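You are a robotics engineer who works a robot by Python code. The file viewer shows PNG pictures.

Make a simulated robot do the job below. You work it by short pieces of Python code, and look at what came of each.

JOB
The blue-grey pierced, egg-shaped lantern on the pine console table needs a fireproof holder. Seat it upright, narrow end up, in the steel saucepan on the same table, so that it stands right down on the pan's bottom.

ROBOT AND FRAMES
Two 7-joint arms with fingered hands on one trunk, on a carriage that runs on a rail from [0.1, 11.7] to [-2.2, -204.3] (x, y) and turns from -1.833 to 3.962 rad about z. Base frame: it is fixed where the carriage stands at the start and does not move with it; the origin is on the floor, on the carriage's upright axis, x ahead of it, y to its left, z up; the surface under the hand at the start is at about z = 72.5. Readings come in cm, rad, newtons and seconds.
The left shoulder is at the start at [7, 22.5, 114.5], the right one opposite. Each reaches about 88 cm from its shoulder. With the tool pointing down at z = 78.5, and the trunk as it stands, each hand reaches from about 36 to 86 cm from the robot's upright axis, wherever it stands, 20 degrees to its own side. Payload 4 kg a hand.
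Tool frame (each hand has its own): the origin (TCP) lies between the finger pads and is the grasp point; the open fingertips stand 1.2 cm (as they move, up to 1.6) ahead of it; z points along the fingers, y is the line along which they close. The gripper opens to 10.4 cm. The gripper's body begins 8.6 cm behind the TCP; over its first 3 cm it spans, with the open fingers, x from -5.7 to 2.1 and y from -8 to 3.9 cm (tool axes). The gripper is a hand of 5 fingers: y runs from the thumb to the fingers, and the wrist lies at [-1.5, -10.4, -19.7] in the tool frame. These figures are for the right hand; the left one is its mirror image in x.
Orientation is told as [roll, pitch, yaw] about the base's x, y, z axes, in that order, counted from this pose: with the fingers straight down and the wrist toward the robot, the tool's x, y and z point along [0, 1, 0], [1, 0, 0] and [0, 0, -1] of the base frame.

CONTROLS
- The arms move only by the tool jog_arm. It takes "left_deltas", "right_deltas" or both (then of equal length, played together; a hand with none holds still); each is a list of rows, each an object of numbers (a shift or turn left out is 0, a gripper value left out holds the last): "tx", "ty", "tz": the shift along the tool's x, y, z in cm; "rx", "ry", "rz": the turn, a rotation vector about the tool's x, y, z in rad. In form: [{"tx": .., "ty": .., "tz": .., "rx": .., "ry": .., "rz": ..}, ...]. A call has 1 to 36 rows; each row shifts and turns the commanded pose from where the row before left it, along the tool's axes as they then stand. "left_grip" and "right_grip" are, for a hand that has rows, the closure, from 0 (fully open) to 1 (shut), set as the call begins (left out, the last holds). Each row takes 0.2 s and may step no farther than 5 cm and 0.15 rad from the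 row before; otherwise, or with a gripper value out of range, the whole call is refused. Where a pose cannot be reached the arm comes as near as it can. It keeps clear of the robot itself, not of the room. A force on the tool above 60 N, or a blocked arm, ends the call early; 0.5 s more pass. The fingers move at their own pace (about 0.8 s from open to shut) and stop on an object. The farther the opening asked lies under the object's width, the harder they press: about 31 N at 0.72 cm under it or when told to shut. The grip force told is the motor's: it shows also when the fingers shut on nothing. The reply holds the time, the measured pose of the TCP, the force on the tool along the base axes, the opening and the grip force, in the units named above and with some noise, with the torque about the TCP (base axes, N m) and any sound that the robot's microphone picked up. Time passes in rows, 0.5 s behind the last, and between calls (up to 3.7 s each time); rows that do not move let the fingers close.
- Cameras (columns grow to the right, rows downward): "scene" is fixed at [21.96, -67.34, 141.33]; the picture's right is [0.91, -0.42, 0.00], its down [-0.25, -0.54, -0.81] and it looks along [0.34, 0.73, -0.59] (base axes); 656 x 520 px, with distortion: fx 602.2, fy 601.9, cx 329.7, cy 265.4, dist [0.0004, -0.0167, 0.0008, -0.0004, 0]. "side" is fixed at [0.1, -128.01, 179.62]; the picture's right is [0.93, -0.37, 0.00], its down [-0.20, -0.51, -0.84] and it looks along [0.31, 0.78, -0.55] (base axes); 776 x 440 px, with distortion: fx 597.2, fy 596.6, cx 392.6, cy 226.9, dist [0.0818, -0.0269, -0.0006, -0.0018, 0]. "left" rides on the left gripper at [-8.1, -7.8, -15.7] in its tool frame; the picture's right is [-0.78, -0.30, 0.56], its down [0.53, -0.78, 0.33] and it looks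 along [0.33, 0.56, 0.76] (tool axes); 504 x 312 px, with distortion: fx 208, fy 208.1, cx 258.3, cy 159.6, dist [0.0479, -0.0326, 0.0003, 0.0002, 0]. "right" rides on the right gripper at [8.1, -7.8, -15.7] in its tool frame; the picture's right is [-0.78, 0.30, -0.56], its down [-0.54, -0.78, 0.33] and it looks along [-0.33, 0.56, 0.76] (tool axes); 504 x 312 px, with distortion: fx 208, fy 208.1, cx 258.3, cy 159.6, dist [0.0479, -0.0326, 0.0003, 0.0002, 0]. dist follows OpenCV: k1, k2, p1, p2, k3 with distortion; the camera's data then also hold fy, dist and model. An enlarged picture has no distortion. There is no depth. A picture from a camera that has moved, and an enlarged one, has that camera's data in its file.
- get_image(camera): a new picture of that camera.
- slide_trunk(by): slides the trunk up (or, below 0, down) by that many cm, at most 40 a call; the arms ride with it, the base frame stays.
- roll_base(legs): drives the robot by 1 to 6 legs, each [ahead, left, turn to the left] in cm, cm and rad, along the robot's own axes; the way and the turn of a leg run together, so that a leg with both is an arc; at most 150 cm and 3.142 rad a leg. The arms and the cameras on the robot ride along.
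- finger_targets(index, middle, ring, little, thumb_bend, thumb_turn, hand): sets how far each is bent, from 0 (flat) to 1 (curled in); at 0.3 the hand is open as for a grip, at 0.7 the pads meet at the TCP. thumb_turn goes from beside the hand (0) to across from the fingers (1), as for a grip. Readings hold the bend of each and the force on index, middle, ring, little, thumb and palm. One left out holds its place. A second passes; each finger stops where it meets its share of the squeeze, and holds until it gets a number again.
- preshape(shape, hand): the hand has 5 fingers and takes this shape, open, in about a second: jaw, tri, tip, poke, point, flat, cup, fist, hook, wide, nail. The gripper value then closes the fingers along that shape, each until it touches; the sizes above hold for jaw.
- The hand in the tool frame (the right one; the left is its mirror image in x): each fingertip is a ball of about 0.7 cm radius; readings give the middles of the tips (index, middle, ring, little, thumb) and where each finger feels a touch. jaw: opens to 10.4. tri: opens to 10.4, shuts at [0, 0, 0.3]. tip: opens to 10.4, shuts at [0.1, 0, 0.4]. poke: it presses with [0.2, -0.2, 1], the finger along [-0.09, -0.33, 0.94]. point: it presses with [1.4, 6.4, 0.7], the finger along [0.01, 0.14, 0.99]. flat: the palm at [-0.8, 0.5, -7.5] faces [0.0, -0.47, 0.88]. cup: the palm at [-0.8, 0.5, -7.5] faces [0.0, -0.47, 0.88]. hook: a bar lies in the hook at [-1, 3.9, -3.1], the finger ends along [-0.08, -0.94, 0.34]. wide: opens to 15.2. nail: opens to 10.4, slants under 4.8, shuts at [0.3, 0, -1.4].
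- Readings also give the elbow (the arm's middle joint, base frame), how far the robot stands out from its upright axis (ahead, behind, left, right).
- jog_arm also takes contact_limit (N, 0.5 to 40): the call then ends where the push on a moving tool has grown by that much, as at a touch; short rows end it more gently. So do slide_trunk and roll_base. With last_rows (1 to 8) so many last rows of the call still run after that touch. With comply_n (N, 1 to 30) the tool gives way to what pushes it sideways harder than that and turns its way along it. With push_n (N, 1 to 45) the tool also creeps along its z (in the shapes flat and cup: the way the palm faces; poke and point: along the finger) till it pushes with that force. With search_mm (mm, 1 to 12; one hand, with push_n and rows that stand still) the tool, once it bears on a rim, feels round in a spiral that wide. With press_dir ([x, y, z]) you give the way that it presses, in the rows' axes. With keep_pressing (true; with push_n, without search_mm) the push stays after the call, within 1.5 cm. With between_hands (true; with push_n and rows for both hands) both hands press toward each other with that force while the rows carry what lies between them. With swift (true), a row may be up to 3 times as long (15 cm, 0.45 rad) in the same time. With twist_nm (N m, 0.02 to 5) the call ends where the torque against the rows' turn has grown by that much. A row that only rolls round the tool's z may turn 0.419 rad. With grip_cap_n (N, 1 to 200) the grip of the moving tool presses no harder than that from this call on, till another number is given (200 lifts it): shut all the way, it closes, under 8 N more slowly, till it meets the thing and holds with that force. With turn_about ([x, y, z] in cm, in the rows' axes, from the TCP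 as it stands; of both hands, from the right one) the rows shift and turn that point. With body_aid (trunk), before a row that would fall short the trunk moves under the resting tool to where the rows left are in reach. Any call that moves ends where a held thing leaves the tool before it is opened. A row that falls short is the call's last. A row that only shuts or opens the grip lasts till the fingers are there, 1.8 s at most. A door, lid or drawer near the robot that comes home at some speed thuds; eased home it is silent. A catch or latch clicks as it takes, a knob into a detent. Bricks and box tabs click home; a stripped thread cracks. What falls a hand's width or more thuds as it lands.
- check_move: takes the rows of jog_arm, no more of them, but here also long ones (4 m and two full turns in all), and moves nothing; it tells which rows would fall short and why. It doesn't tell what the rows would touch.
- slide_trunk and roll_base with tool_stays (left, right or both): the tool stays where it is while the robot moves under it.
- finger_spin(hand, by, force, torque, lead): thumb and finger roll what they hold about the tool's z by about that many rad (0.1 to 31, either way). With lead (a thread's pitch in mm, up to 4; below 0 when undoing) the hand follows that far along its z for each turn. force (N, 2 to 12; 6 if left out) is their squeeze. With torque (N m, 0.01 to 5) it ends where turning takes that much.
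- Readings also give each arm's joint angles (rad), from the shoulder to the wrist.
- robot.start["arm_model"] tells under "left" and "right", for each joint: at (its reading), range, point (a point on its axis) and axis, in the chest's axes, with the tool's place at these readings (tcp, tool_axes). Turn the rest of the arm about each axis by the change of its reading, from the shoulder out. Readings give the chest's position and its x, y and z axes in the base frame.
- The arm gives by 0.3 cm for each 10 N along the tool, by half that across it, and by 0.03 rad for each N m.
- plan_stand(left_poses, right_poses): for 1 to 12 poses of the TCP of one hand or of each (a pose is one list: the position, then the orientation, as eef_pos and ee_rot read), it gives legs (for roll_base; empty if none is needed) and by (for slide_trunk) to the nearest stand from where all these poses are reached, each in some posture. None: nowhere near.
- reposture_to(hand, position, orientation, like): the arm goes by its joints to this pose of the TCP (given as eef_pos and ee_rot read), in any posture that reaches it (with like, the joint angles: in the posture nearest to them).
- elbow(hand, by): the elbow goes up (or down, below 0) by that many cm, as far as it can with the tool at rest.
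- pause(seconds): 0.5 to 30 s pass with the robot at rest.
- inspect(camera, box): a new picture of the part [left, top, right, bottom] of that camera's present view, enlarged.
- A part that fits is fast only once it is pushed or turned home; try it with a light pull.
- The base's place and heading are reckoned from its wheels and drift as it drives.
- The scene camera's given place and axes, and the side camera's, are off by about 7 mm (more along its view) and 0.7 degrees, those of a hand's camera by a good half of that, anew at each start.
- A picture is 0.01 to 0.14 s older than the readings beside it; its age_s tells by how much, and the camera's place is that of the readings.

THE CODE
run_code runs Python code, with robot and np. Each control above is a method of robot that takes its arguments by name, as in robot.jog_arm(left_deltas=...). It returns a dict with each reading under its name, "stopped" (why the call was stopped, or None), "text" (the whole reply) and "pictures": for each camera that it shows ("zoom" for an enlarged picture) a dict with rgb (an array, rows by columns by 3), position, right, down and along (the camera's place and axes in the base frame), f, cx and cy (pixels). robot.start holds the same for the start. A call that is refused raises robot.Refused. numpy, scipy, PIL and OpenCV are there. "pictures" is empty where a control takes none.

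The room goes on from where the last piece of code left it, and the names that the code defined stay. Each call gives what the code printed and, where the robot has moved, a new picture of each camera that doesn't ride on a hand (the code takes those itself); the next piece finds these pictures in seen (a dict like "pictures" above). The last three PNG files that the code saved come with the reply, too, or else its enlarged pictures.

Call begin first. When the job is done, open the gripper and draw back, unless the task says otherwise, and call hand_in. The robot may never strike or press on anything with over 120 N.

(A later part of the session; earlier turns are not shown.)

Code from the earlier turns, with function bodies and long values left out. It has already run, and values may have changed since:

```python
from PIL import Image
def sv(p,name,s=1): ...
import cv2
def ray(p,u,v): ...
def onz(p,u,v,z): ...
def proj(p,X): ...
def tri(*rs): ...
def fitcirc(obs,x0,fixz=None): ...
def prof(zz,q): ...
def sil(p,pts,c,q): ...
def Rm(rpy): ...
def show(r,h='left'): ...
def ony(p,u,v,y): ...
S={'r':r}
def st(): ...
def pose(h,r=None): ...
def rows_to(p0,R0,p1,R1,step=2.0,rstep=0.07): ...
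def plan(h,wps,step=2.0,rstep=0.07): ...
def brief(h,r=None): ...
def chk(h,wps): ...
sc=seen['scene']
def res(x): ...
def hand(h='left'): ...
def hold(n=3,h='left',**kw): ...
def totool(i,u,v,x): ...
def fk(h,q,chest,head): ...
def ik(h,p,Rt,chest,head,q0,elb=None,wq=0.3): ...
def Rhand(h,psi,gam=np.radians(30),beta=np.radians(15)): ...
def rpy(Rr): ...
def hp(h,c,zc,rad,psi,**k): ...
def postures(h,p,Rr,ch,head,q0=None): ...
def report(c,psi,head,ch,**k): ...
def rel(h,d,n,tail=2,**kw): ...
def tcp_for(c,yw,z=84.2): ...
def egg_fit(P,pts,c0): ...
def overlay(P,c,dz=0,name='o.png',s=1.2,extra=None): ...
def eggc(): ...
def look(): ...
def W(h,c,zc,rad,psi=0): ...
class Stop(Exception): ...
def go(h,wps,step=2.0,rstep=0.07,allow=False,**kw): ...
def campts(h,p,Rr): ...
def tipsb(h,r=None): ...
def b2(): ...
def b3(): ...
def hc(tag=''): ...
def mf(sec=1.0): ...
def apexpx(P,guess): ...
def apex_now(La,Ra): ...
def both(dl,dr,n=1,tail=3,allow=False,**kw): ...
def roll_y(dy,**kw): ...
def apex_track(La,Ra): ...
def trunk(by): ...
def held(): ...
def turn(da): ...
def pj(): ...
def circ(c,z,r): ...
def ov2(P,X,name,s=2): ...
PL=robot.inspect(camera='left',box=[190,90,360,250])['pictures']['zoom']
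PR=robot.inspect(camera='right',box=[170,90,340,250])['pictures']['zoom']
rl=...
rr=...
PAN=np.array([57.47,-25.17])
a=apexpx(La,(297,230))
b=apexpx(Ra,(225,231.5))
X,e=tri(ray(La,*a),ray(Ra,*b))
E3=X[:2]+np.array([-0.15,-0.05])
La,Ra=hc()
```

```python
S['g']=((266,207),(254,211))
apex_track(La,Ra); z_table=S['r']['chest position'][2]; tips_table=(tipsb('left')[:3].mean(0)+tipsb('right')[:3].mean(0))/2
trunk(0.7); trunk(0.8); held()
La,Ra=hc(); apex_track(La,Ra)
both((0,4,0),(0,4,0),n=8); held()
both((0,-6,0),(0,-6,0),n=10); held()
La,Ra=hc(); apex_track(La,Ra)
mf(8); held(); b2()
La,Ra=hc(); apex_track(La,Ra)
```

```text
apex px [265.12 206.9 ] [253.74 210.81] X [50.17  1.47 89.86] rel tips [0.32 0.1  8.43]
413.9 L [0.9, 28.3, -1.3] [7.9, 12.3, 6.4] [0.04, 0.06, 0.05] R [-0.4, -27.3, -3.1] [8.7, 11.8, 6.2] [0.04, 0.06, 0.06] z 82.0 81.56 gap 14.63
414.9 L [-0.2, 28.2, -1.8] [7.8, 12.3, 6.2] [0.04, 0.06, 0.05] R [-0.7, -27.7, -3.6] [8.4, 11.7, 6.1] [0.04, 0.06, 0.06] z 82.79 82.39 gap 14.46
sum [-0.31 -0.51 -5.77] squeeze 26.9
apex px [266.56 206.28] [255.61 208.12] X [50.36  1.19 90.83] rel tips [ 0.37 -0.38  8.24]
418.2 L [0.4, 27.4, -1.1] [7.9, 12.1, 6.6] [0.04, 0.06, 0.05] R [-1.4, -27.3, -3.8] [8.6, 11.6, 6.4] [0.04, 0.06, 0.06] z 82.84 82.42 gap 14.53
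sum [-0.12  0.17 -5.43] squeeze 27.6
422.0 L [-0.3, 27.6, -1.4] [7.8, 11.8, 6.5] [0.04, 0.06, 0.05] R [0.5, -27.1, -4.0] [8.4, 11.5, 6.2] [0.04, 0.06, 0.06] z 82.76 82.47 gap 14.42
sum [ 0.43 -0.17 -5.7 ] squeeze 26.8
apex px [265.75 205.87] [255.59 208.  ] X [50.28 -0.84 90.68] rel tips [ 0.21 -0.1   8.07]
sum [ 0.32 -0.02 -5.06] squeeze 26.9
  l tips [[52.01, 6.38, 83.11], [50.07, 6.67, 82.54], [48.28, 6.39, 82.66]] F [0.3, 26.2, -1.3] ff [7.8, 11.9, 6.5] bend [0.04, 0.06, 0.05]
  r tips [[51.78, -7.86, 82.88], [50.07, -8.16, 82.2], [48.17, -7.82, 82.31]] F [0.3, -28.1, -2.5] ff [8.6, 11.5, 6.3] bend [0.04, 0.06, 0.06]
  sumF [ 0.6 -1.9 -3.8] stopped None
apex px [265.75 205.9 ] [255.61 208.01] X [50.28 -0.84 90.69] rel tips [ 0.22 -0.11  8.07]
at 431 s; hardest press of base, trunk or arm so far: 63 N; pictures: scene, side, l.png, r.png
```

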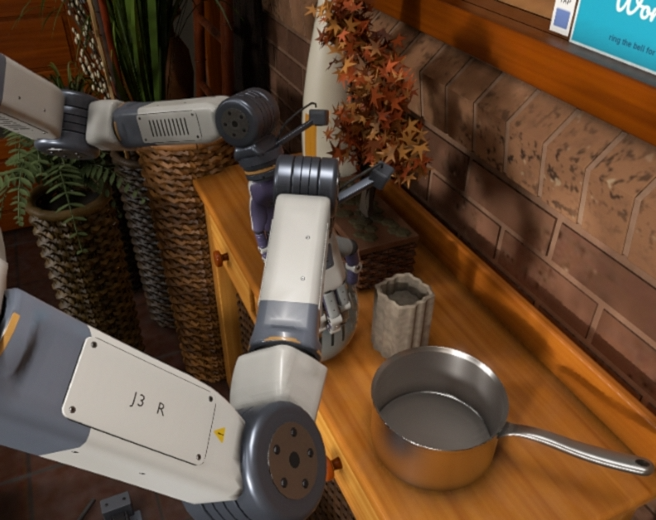

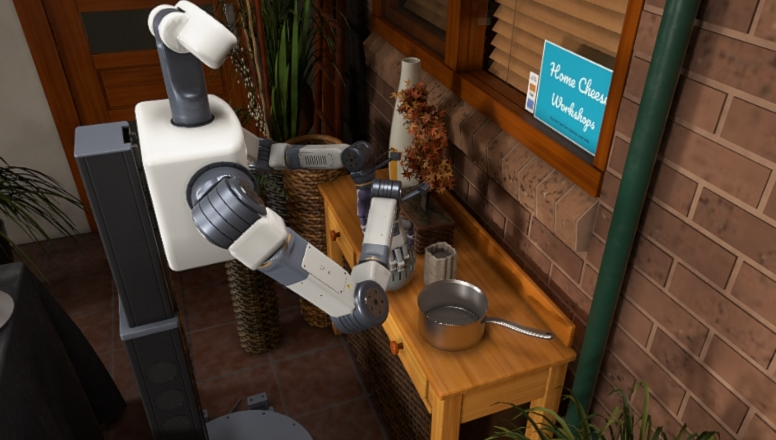

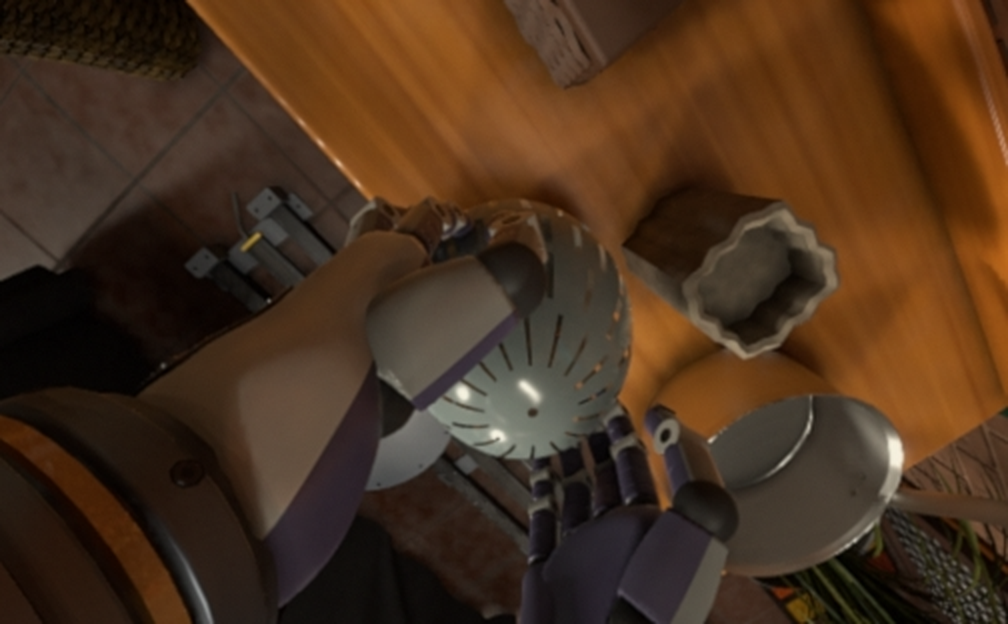

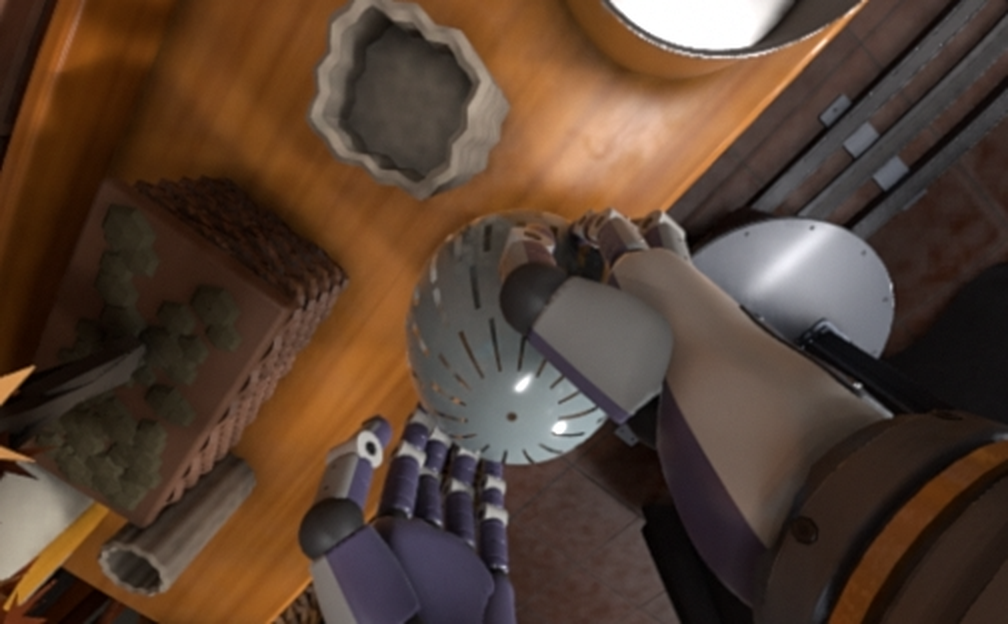

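```python
def mid(): return (tipsb('left')[:3].mean(0)+tipsb('right')[:3].mean(0))/2
for by in (3,4,3.4): trunk(by)
held(); La,Ra=hc(); apex_track(La,Ra)
both((0,-6,0),(0,-6,0),n=10); held()
both((1,-6,0),(1,-6,0),n=10); held(); b2()
La,Ra=hc(); apex_track(La,Ra)
d=np.r_[PAN-mid()[:2]-np.array([0.1,0]),0]; print(d)
both(d/2,d/2,n=11); held()
both(d/2,d/2,n=11); held(); b2(); pj()
La,Ra=hc(); X=apex_track(La,Ra)
ov2(La,circ(PAN,81.6,8.85),'l.png'); ov2(Ra,circ(PAN,81.6,8.85),'r.png')
```

```text
432.3 L [0.5, 27.4, -1.6] [7.3, 12.1, 6.9] [0.04, 0.06, 0.05] R [-0.1, -26.5, -3.7] [9.0, 11.4, 5.7] [0.04, 0.06, 0.06] z 85.8 85.26 gap 14.53
433.5 L [0.5, 26.7, -1.8] [7.6, 11.9, 6.6] [0.04, 0.06, 0.05] R [-1.0, -26.6, -2.8] [8.7, 11.4, 6.0] [0.04, 0.06, 0.06] z 89.76 89.28 gap 14.36
434.7 L [0.2, 26.4, -1.0] [7.6, 11.8, 6.4] [0.04, 0.06, 0.05] R [-0.5, -27.2, -4.2] [8.5, 11.3, 6.0] [0.04, 0.06, 0.06] z 93.14 92.6 gap 14.5
sum [-0.48  0.13 -5.13] squeeze 27.0
apex px [265.75 205.87] [255.78 207.87] X [ 50.33  -0.88 101.19] rel tips [ 0.31 -0.19  8.18]
438.5 L [0.4, 27.7, -2.1] [8.0, 11.6, 6.4] [0.04, 0.06, 0.05] R [0.2, -26.9, -3.0] [8.3, 11.1, 6.3] [0.04, 0.06, 0.06] z 93.18 92.75 gap 14.33
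sum [ 0.23  0.19 -5.5 ] squeeze 26.7
442.2 L [0.2, 26.8, -2.4] [7.5, 11.5, 7.0] [0.04, 0.06, 0.05] R [0.1, -27.1, -3.4] [8.7, 11.4, 5.6] [0.04, 0.06, 0.06] z 92.99 92.77 gap 14.59
sum [ 0.28  0.31 -5.16] squeeze 26.8
  l tips [[53.12, -5.5, 93.34], [51.18, -5.21, 92.78], [49.26, -5.47, 92.86]] F [0.9, 26.3, -2.9] ff [7.5, 11.5, 7.0] bend [0.04, 0.06, 0.05]
  r tips [[52.94, -19.95, 93.13], [51.08, -20.14, 92.51], [49.2, -19.82, 92.65]] F [0.2, -25.7, -2.2] ff [8.7, 11.4, 5.7] bend [0.04, 0.06, 0.06]
  sumF [ 1.1  0.6 -5.1] stopped None
apex px [263.46 205.87] [254.56 207.76] X [ 51.29 -12.69 101.04] rel tips [ 0.16 -0.01  8.16]
[  6.23796612 -12.49041616   0.        ]
446.2 L [-0.3, 24.9, -3.3] [7.4, 10.9, 6.8] [0.04, 0.06, 0.05] R [-0.4, -24.9, -3.4] [8.2, 10.8, 5.7] [0.04, 0.06, 0.06] z 92.98 92.8 gap 14.48
sum [-0.25  0.07 -5.32] squeeze 25.5
450.0 L [1.3, 25.1, -1.8] [7.5, 10.5, 6.5] [0.04, 0.06, 0.05] R [-0.5, -25.3, -3.0] [7.7, 10.7, 5.7] [0.04, 0.06, 0.06] z 92.87 92.95 gap 14.45
sum [ 0.06  0.01 -5.28] squeeze 24.9
  l tips [[59.46, -18.18, 93.22], [57.52, -17.89, 92.65], [55.6, -18.14, 92.74]] F [-0.1, 24.6, -3.4] ff [7.6, 10.4, 6.5] bend [0.04, 0.06, 0.05]
  r tips [[59.13, -32.53, 93.27], [57.27, -32.73, 92.66], [55.47, -32.3, 92.93]] F [-0.1, -24.6, -1.7] ff [7.7, 10.8, 5.8] bend [0.04, 0.06, 0.06]
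  sumF [-0.2  0.  -5.1] stopped None
  q [0.855, 0.035, -0.99, 1.307, 0.78, -1.412, 2.491] [0.639, 0.595, -0.663, 1.63, 1.021, -1.478, 2.155] elb [33.27, 10.29, 113.44] [25.59, -52.34, 112.72] chest [-0.15, -11.96, 134.7]
apex px [262.08 205.47] [254.09 208.48] X [ 57.59 -25.14 100.96] rel tips [0.18 0.16 8.04]
at 451 s; hardest press of base, trunk or arm so far: 63 N; pictures: scene, side, l.png, r.png
```

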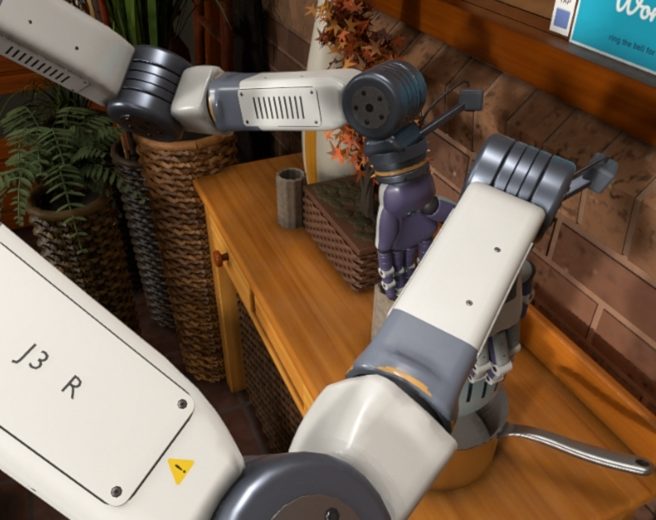

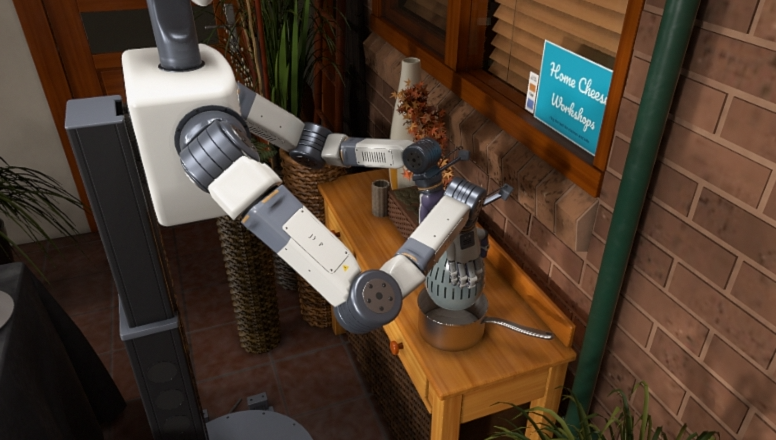

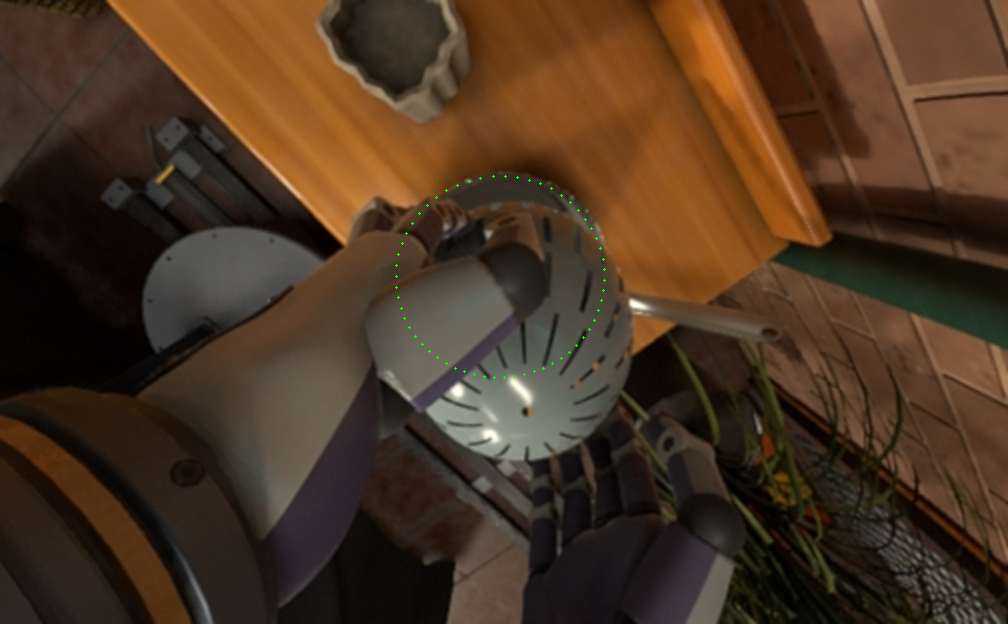

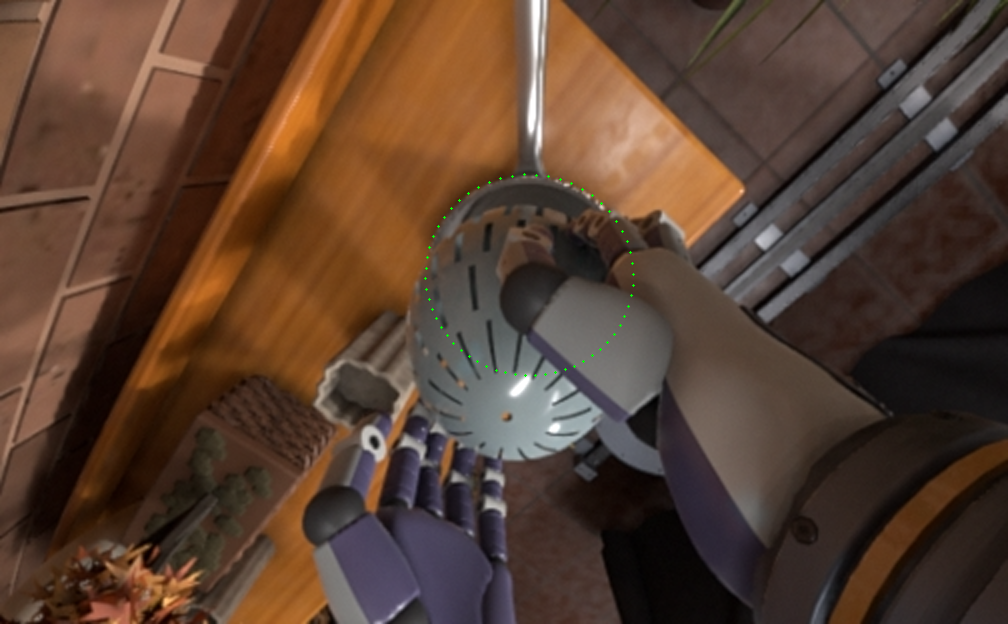

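```python
both((0,-0.1,0),(0,0.3,0),n=2)
for by in (-2,-1.5,-1.5,-1.0): trunk(by); held()
b2()
La,Ra=hc(); X=apex_track(La,Ra)
ov2(La,circ(PAN,81.6,8.85),'l.png'); ov2(Ra,circ(PAN,81.6,8.85),'r.png')
G=robot.inspect(camera='side',box=[400,240,530,360])['pictures']['zoom']; sv(G,'a.png',1.5)
```

```text
451.9 L [0.3, 26.6, -2.2] [8.1, 11.0, 7.0] [0.04, 0.06, 0.05] R [-0.6, -26.7, -2.6] [8.3, 11.3, 6.2] [0.04, 0.06, 0.06] z 92.69 92.74 gap 14.4
452.9 L [0.8, 26.1, -2.7] [7.9, 11.0, 7.2] [0.04, 0.06, 0.05] R [-0.4, -26.7, -1.7] [8.7, 11.3, 5.9] [0.04, 0.06, 0.06] z 90.86 91.0 gap 14.47
sum [-0.15 -0.25 -5.62] squeeze 26.6
454.5 L [1.5, 26.1, -3.8] [8.1, 11.2, 7.0] [0.04, 0.06, 0.05] R [0.1, -27.1, -2.8] [8.5, 11.1, 6.0] [0.04, 0.06, 0.06] z 89.3 89.53 gap 14.49
sum [ 0.33 -0.3  -5.38] squeeze 26.6
456.1 L [0.4, 27.6, -2.6] [7.8, 11.2, 7.2] [0.04, 0.06, 0.05] R [-0.2, -26.3, -2.8] [8.7, 11.3, 5.8] [0.04, 0.06, 0.06] z 87.75 88.0 gap 14.57
sum [ 0.12 -0.28 -5.36] squeeze 26.5
457.6 L [-0.4, 27.9, -3.0] [8.0, 11.3, 7.1] [0.04, 0.06, 0.05] R [-0.7, -27.9, -2.5] [8.7, 11.3, 6.0] [0.04, 0.06, 0.06] z 86.81 86.9 gap 14.43
sum [ 0.19  0.46 -5.61] squeeze 27.0
  l tips [[59.55, -18.14, 87.16], [57.65, -17.75, 86.49], [55.69, -18.09, 86.68]] F [0.7, 26.8, -3.3] ff [8.0, 11.1, 7.1] bend [0.04, 0.06, 0.05]
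  r tips [[59.19, -32.42, 87.17], [57.29, -32.62, 86.54], [55.47, -32.24, 86.92]] F [0.0, -26.4, -1.9] ff [8.6, 11.2, 6.0] bend [0.04, 0.06, 0.06]
  sumF [ 0.7  0.4 -5.2] stopped None
apex px [260.94 205.2 ] [254.08 207.89] X [ 57.58 -25.    94.91] rel tips [0.11 0.21 8.08]
at 458 s; hardest press of base, trunk or arm so far: 63 N; pictures: scene, side, l.png, r.png, a.png
```

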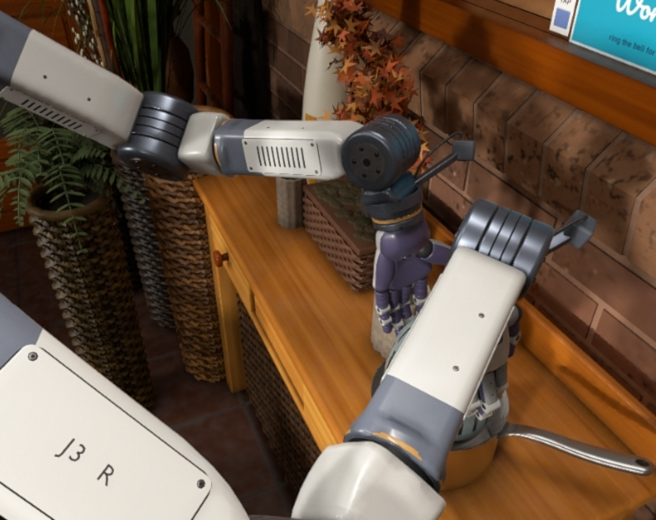

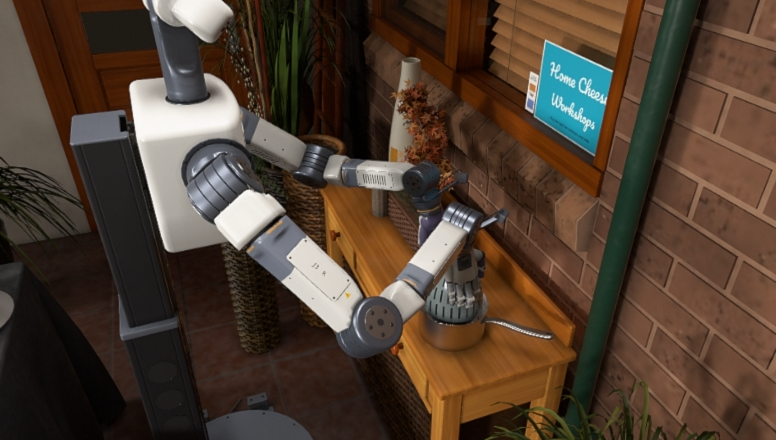

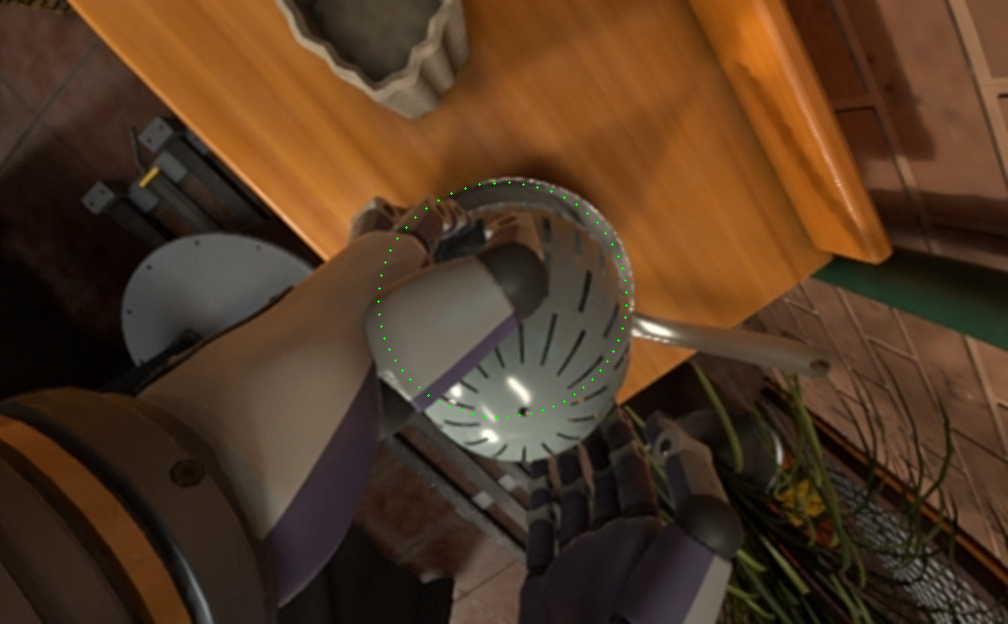

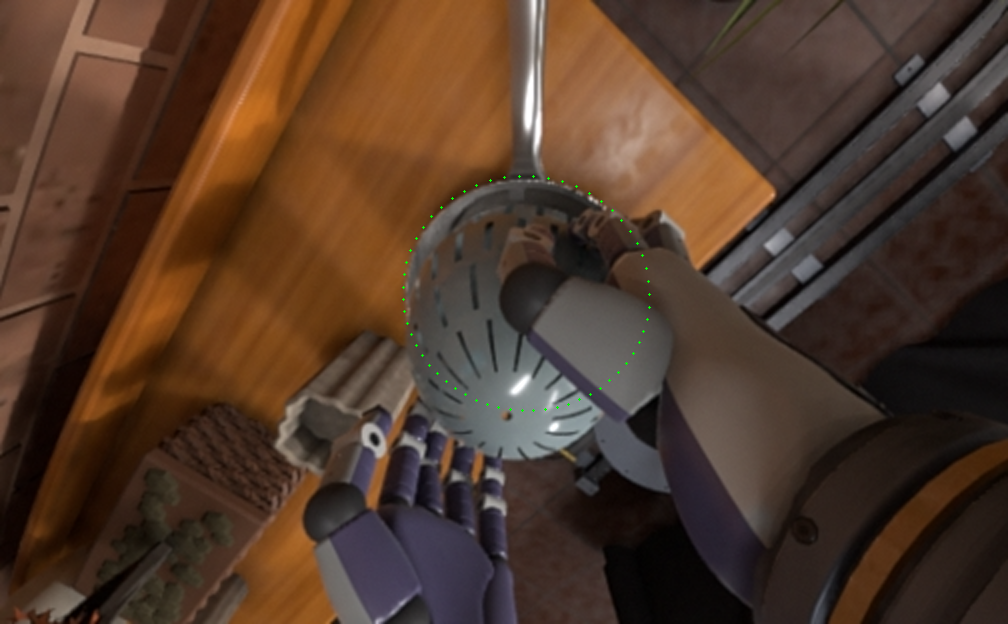

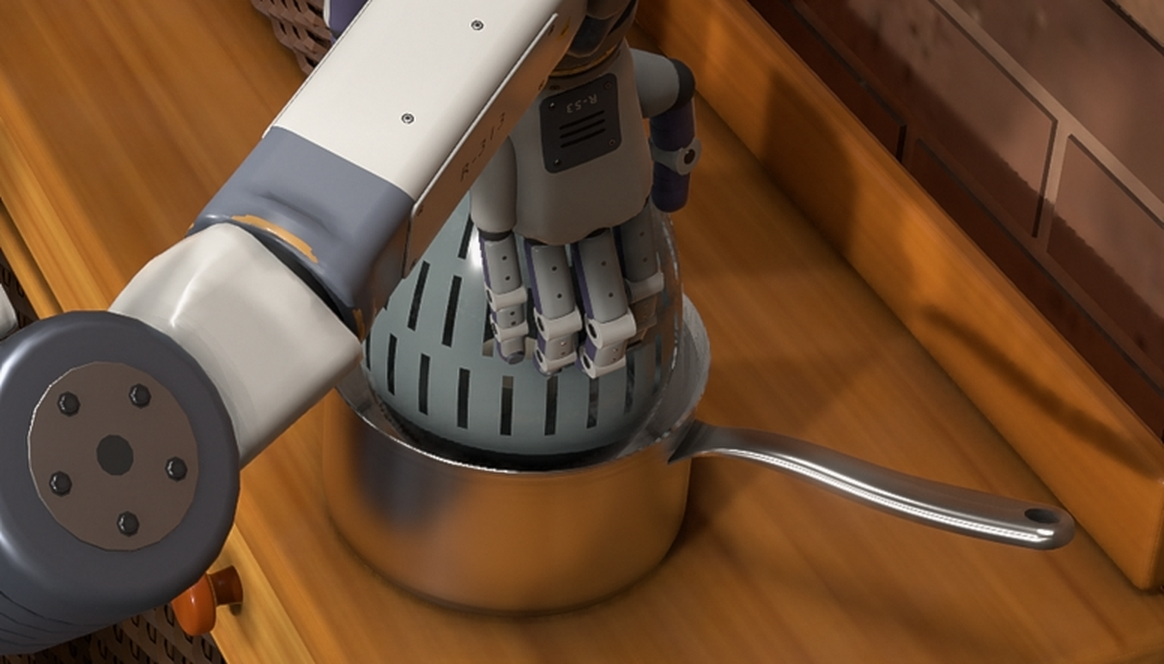

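```python
for by in (-1,-1,-1,-0.6,-0.4,-0.3,-0.3,-0.3,-0.3,-0.3):
    trunk(by); a,b=mf(0.6); s=a+b; print('  sum',s.round(2),'mid',mid().round(2))
    if s[2]>-1.5 or np.hypot(*s[:2])>3.5: break
print(S['r']['left_touch'],S['r']['right_touch']); b2()
La,Ra=hc(); X=apex_track(La,Ra)
G=robot.inspect(camera='side',box=[400,240,530,360])['pictures']['zoom']; sv(G,'a.png',1.5)
```

```text
459.1 L [0.7, 27.2, -3.2] [8.3, 10.9, 6.9] [0.04, 0.06, 0.05] R [-0.4, -26.3, -1.3] [8.3, 11.3, 6.4] [0.04, 0.06, 0.06] z 85.7 86.08 gap 14.56
  sum [-0.42  0.21 -5.09] mid [ 57.45 -25.14  85.86]
460.7 L [0.4, 27.1, -2.0] [8.2, 11.2, 6.9] [0.04, 0.06, 0.05] R [-0.5, -26.6, -2.2] [8.6, 11.1, 6.1] [0.04, 0.06, 0.06] z 84.72 84.91 gap 14.42
  sum [-0.08 -0.19 -5.39] mid [ 57.42 -25.13  84.78]
462.2 L [1.2, 26.6, -3.6] [8.0, 11.0, 6.9] [0.04, 0.06, 0.05] R [-0.1, -26.9, -2.4] [8.8, 11.1, 6.1] [0.04, 0.06, 0.06] z 83.78 83.9 gap 14.44
  sum [-0.2   0.85 -4.85] mid [ 57.42 -25.05  83.82]
463.7 L [0.4, 26.2, -3.1] [8.0, 11.0, 7.3] [0.04, 0.06, 0.05] R [-0.1, -26.9, -2.5] [8.6, 11.1, 5.8] [0.04, 0.06, 0.06] z 83.13 83.28 gap 14.49
  sum [ 0.28  0.1  -5.25] mid [ 57.47 -25.14  83.16]
465.2 L [0.8, 25.8, -2.5] [7.9, 11.0, 7.3] [0.04, 0.06, 0.05] R [-0.9, -26.8, -2.6] [8.8, 11.2, 5.8] [0.04, 0.06, 0.06] z 82.71 82.95 gap 14.35
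  sum [ 0.5   0.21 -5.73] mid [ 57.35 -25.13  82.81]
466.6 L [0.6, 26.7, -3.0] [8.0, 10.8, 6.7] [0.04, 0.06, 0.05] R [-0.6, -26.7, -3.0] [8.4, 11.1, 6.0] [0.04, 0.06, 0.06] z 82.4 82.63 gap 14.44
  sum [-0.01  0.   -5.48] mid [ 57.42 -25.17  82.52]
468.1 L [-0.7, 25.9, -1.8] [8.0, 11.2, 6.9] [0.04, 0.06, 0.05] R [-0.5, -26.8, -1.7] [8.4, 11.1, 6.3] [0.04, 0.06, 0.06] z 82.21 82.34 gap 14.55
  sum [ 0.42 -0.24 -3.  ] mid [ 57.45 -25.16  82.26]
469.5 L [1.4, 25.2, 3.6] [7.5, 10.9, 7.4] [0.04, 0.06, 0.05] R [0.1, -27.7, -0.4] [9.3, 11.2, 6.7] [0.04, 0.06, 0.06] z 82.31 82.14 gap 14.39
  sum [ 1.35 -1.95  2.68] mid [ 57.46 -25.19  82.23]
[[-0.68, 9.13, -1.95], [1.08, 9.59, -1.91], [2.77, 9.09, -2.01], None, None] [[0.72, 9.18, -1.97], [-1.28, 9.65, -2.06], [-2.81, 9.01, -2.1], None, None]
  l tips [[59.56, -18.08, 82.75], [57.63, -17.77, 82.02], [55.75, -18.13, 82.16]] F [1.5, 24.9, 3.1] ff [7.4, 10.9, 7.5] bend [0.04, 0.06, 0.05]
  r tips [[59.12, -32.35, 82.52], [57.29, -32.58, 81.87], [55.39, -32.24, 82.05]] F [0.5, -27.6, 0.2] ff [9.3, 11.1, 6.5] bend [0.04, 0.06, 0.06]
  sumF [ 2.  -2.7  3.3] stopped None
apex px [263.62 204.95] [253.5  206.19] X [ 57.59 -25.1   90.14] rel tips [0.13 0.09 7.92]
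at 470 s; hardest press of base, trunk or arm so far: 63 N; pictures: scene, side, l.png, r.png, a.png
```

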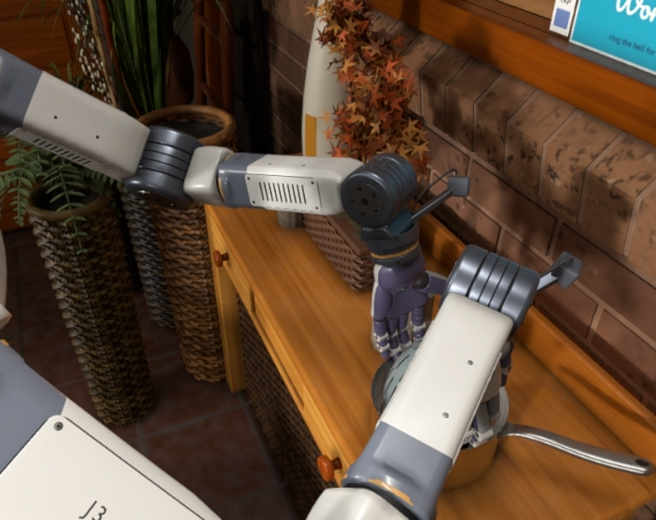

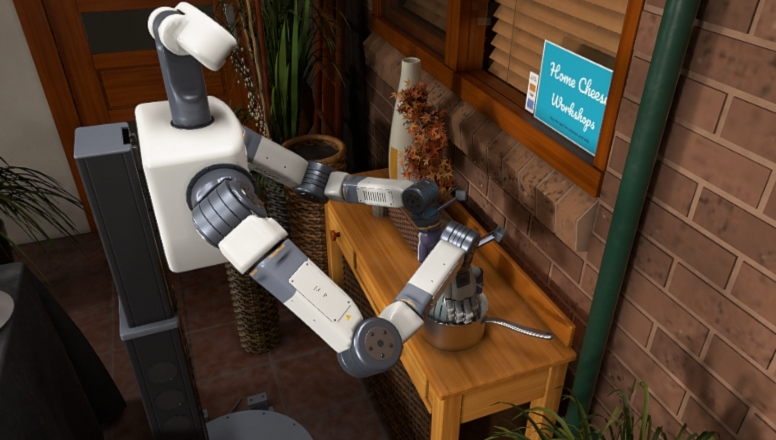

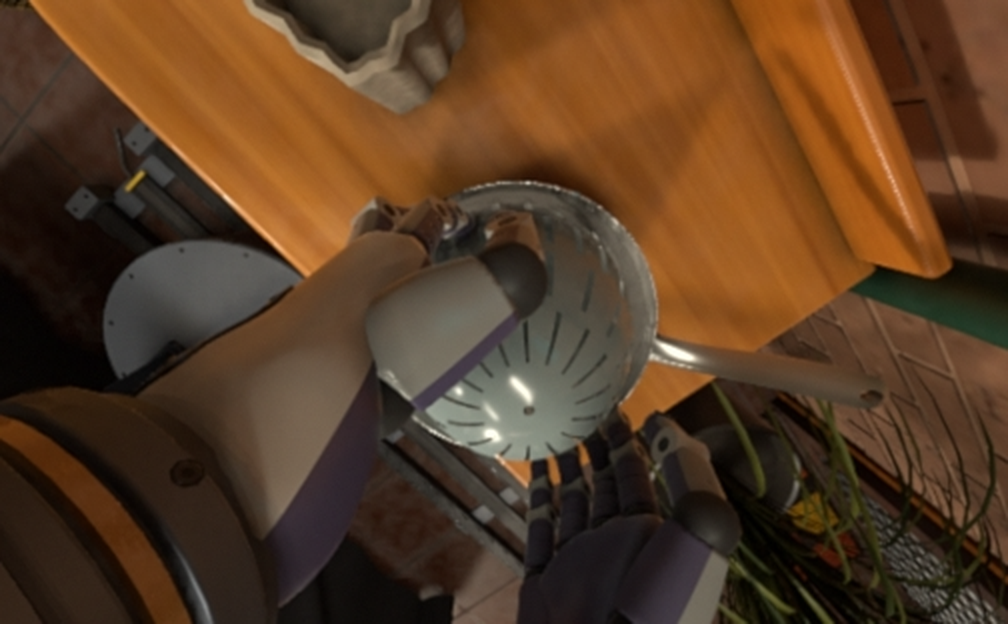

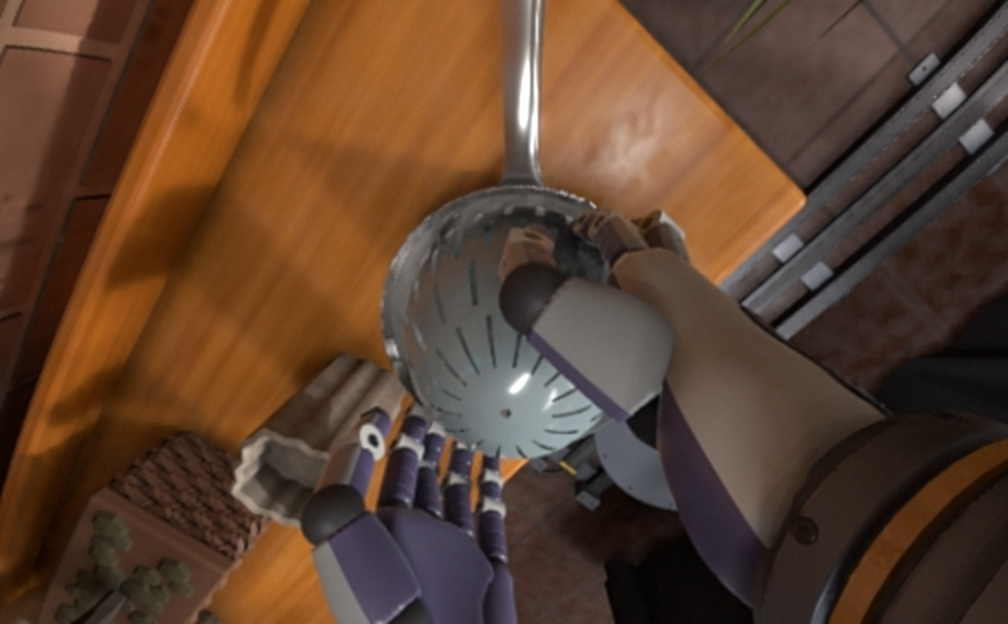

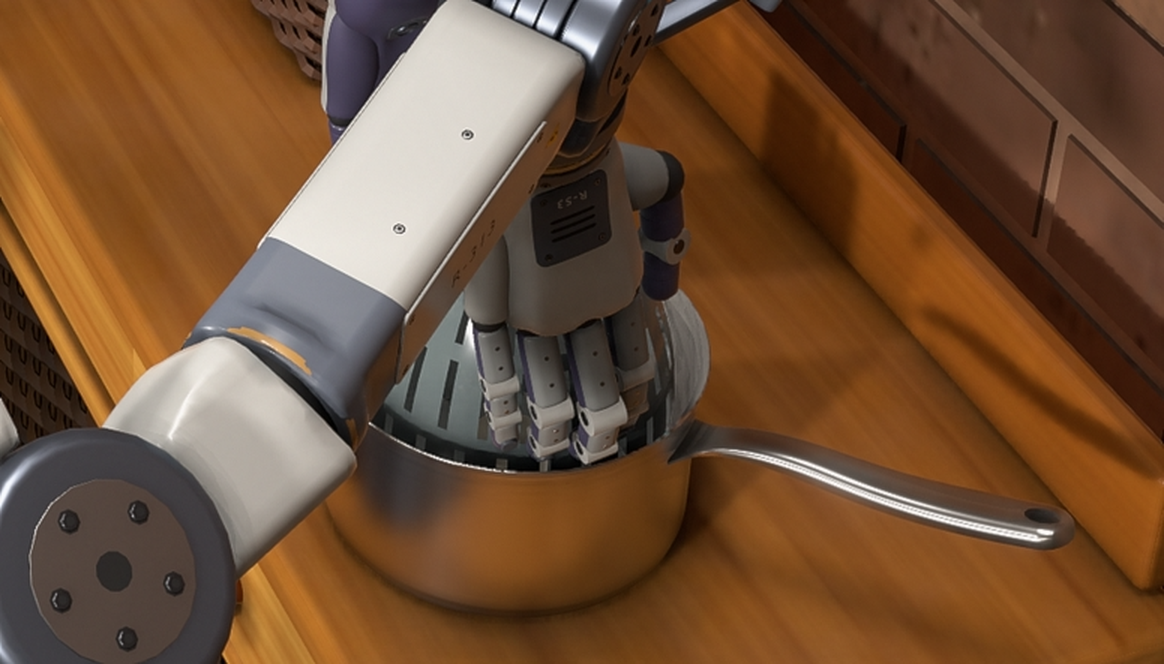

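```python
for i in range(9):
    both((0,0.45,0.04),(0,-0.45,0.04),n=3,tail=2)
    if sum(S['r']['left_finger forces'][:3])+sum(S['r']['right_finger forces'][:3])<6: break
b2()
both((0,0.8,1.2),(0,-0.8,1.2),n=8); b2()
both((0,2.5,3),(0,-2.5,3),n=8)
La,Ra=hc()
```

```text
471.5 L [1.2, 22.9, 1.1] [6.7, 9.6, 6.4] [0.05, 0.07, 0.06] R [-0.9, -23.2, -1.6] [7.4, 9.5, 5.8] [0.04, 0.06, 0.06] z 82.24 82.19 gap 14.42
472.9 L [0.8, 19.3, 0.6] [5.7, 9.7, 5.1] [0.06, 0.07, 0.07] R [-0.4, -19.4, -1.8] [6.3, 8.3, 4.7] [0.05, 0.07, 0.07] z 82.07 82.16 gap 14.35
474.4 L [0.0, 16.1, 0.4] [4.6, 10.7, 3.8] [0.07, 0.08, 0.08] R [-1.1, -16.6, -2.0] [5.5, 7.3, 3.8] [0.06, 0.08, 0.08] z 82.13 82.36 gap 14.47
475.9 L [0.7, 12.5, -1.5] [4.2, 8.6, 3.0] [0.09, 0.09, 0.09] R [-0.5, -13.4, -1.7] [4.6, 6.0, 2.8] [0.08, 0.09, 0.09] z 82.28 82.35 gap 14.47
477.5 L [-0.3, 10.8, -1.6] [2.6, 4.3, 3.1] [0.1, 0.1, 0.1] R [-0.5, -10.3, -1.5] [3.8, 4.5, 1.4] [0.09, 0.1, 0.11] z 82.26 82.41 gap 14.46
479.0 L [0.0, 6.2, -0.4] [2.0, 3.0, 1.4] [0.11, 0.11, 0.11] R [0.2, -5.7, -0.5] [2.2, 2.8, 0.7] [0.11, 0.11, 0.12] z 82.53 82.53 gap 14.57
480.2 L [0.8, 2.8, -0.8] [0.8, 1.4, 0.4] [0.13, 0.12, 0.12] R [0.1, -2.8, -0.8] [1.5, 1.4, 0.1] [0.12, 0.12, 0.12] z 82.7 82.69 gap 14.74
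  l tips [[58.86, -17.91, 83.16], [57.23, -17.6, 82.37], [55.56, -17.86, 82.57]] F [0.8, 2.8, -0.8] ff [0.8, 1.4, 0.4] bend [0.13, 0.12, 0.12]
  r tips [[58.73, -32.5, 83.05], [57.09, -32.66, 82.4], [55.44, -32.44, 82.61]] F [0.1, -2.8, -0.8] ff [1.5, 1.4, 0.1] bend [0.12, 0.12, 0.12]
  sumF [ 0.9  0.  -1.6] stopped None
482.5 L [-0.6, 1.1, 0.5] [0.0, 0.0, 0.0] [0.14, 0.16, 0.13] R [0.0, 0.2, 0.5] [0.0, 0.0, 0.0] [0.14, 0.16, 0.12] z 84.0 84.05 gap 15.35
  l tips [[58.91, -17.51, 84.36], [57.26, -17.71, 83.9], [55.62, -17.36, 83.73]] F [-0.6, 1.1, 0.5] ff [0.0, 0.0, 0.0] bend [0.14, 0.16, 0.13]
  r tips [[58.84, -32.74, 84.42], [57.16, -32.79, 83.98], [55.49, -33.11, 83.75]] F [0.0, 0.2, 0.5] ff [0.0, 0.0, 0.0] bend [0.14, 0.16, 0.12]
  sumF [-0.6  1.3  1. ] stopped None
484.8 L [0.4, -0.3, -0.8] [0.0, 0.0, 0.0] [0.14, 0.16, 0.13] R [0.1, -1.0, 0.1] [0.0, 0.0, 0.0] [0.14, 0.16, 0.12] z 87.0 87.09 gap 20.25
at 485 s; hardest press of base, trunk or arm so far: 63 N; pictures: scene, side, l.png, r.png
```

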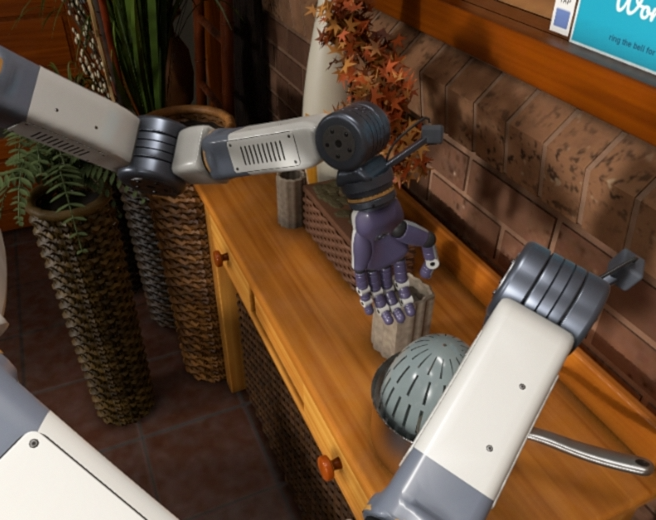

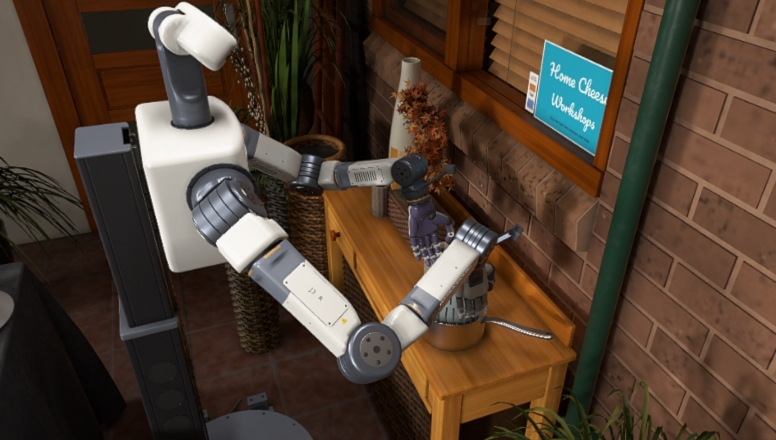

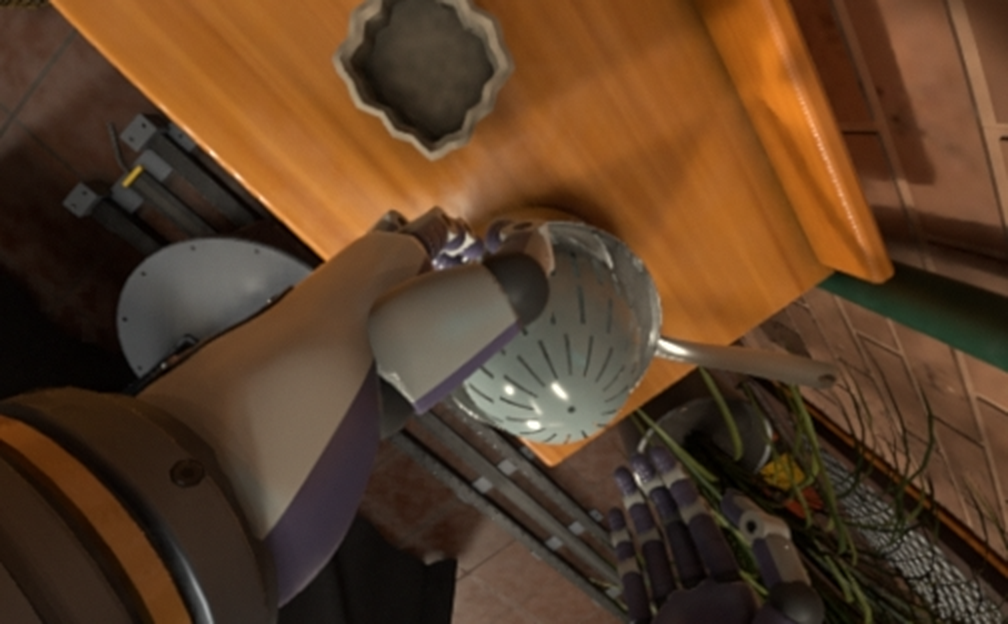

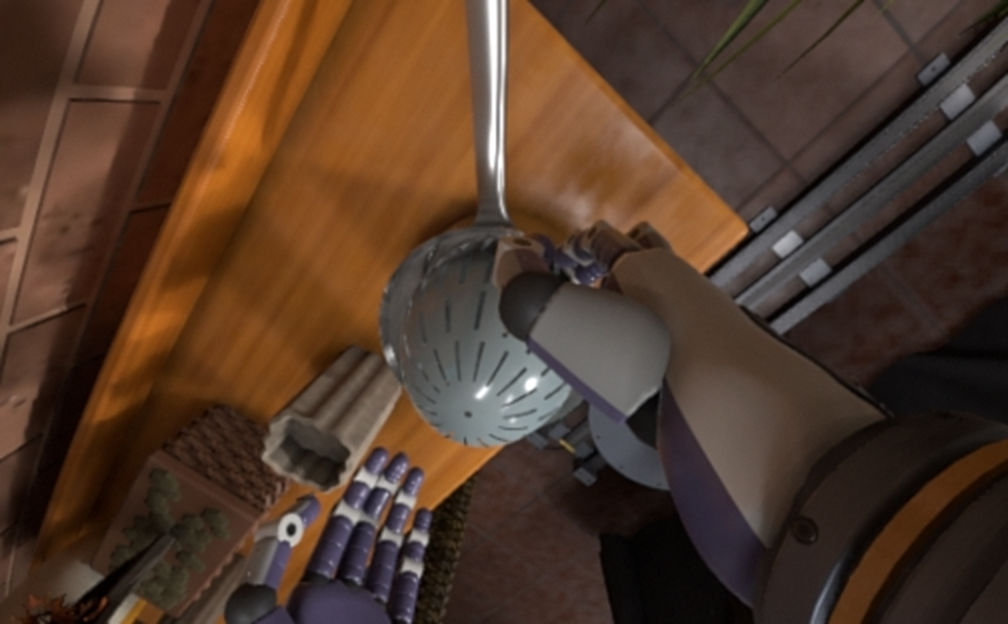

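```python
a=apexpx(La,(285.5,204.5)); b=apexpx(Ra,(234,207)); print('apex',tri(ray(La,*a),ray(Ra,*b)))
trunk(11)
both((-13,10,0),(-13,10,0),n=14); pj()
both((-3,8,0),(-3,2,0),n=8); pj()
robot.pause(seconds=2)
G=robot.inspect(camera='scene',box=[340,300,560,510])['pictures']['zoom']; overlay(G,np.array([57.1,-25.0]),dz=0.3,name='a.png',s=1.5)
G2=robot.inspect(camera='side',box=[400,240,530,360])['pictures']['zoom']; sv(G2,'b.png',1.4)
now=robot.get_image(camera='scene')['pictures']['scene']
a=cv2.cvtColor(np.asarray(sc['rgb']).astype(np.uint8),cv2.COLOR_RGB2GRAY); b=cv2.cvtColor(np.asarray(now['rgb']).astype(np.uint8),cv2.COLOR_RGB2GRAY)
Image.fromarray(np.stack([a,b,b],2)).resize((984,780)).save('d.png')
```

```text
apex (array([ 57.38480637, -25.37017886,  90.25788567]), [0.24, 0.24])
486.8 L [0.0, -0.1, -0.5] [0.1, 0.0, 0.1] [0.14, 0.16, 0.13] R [-0.1, -0.7, -1.0] [0.1, 0.0, 0.0] [0.14, 0.16, 0.12] z 97.82 97.8 gap 20.5
490.2 L [0.0, 0.0, -0.3] [0.0, 0.0, 0.0] [0.14, 0.16, 0.13] R [0.2, 0.0, 0.0] [0.0, 0.1, 0.1] [0.14, 0.16, 0.12] z 98.02 98.03 gap 20.26
  q [0.595, 0.545, -0.838, 2.112, 0.922, -1.56, 2.635] [0.461, 0.695, -0.646, 2.168, 1.011, -1.553, 2.501] elb [24.52, 26.86, 111.06] [20.6, -55.49, 111.44] chest [-0.1, -12.04, 134.79]
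492.7 L [-0.2, 0.1, -0.5] [0.0, 0.1, 0.0] [0.14, 0.16, 0.13] R [0.1, -0.3, -0.5] [0.1, 0.1, 0.0] [0.14, 0.16, 0.12] z 97.77 98.0 gap 26.47
  q [0.447, 0.808, -0.693, 2.25, 1.045, -1.471, 2.541] [0.431, 0.668, -0.684, 2.255, 0.948, -1.58, 2.585] elb [18.23, 34.13, 113.74] [19.94, -54.4, 110.2] chest [-0.15, -11.99, 134.79]
at 495 s; hardest press of base, trunk or arm so far: 63 N; pictures: scene, side, a.png, b.png, d.png
```

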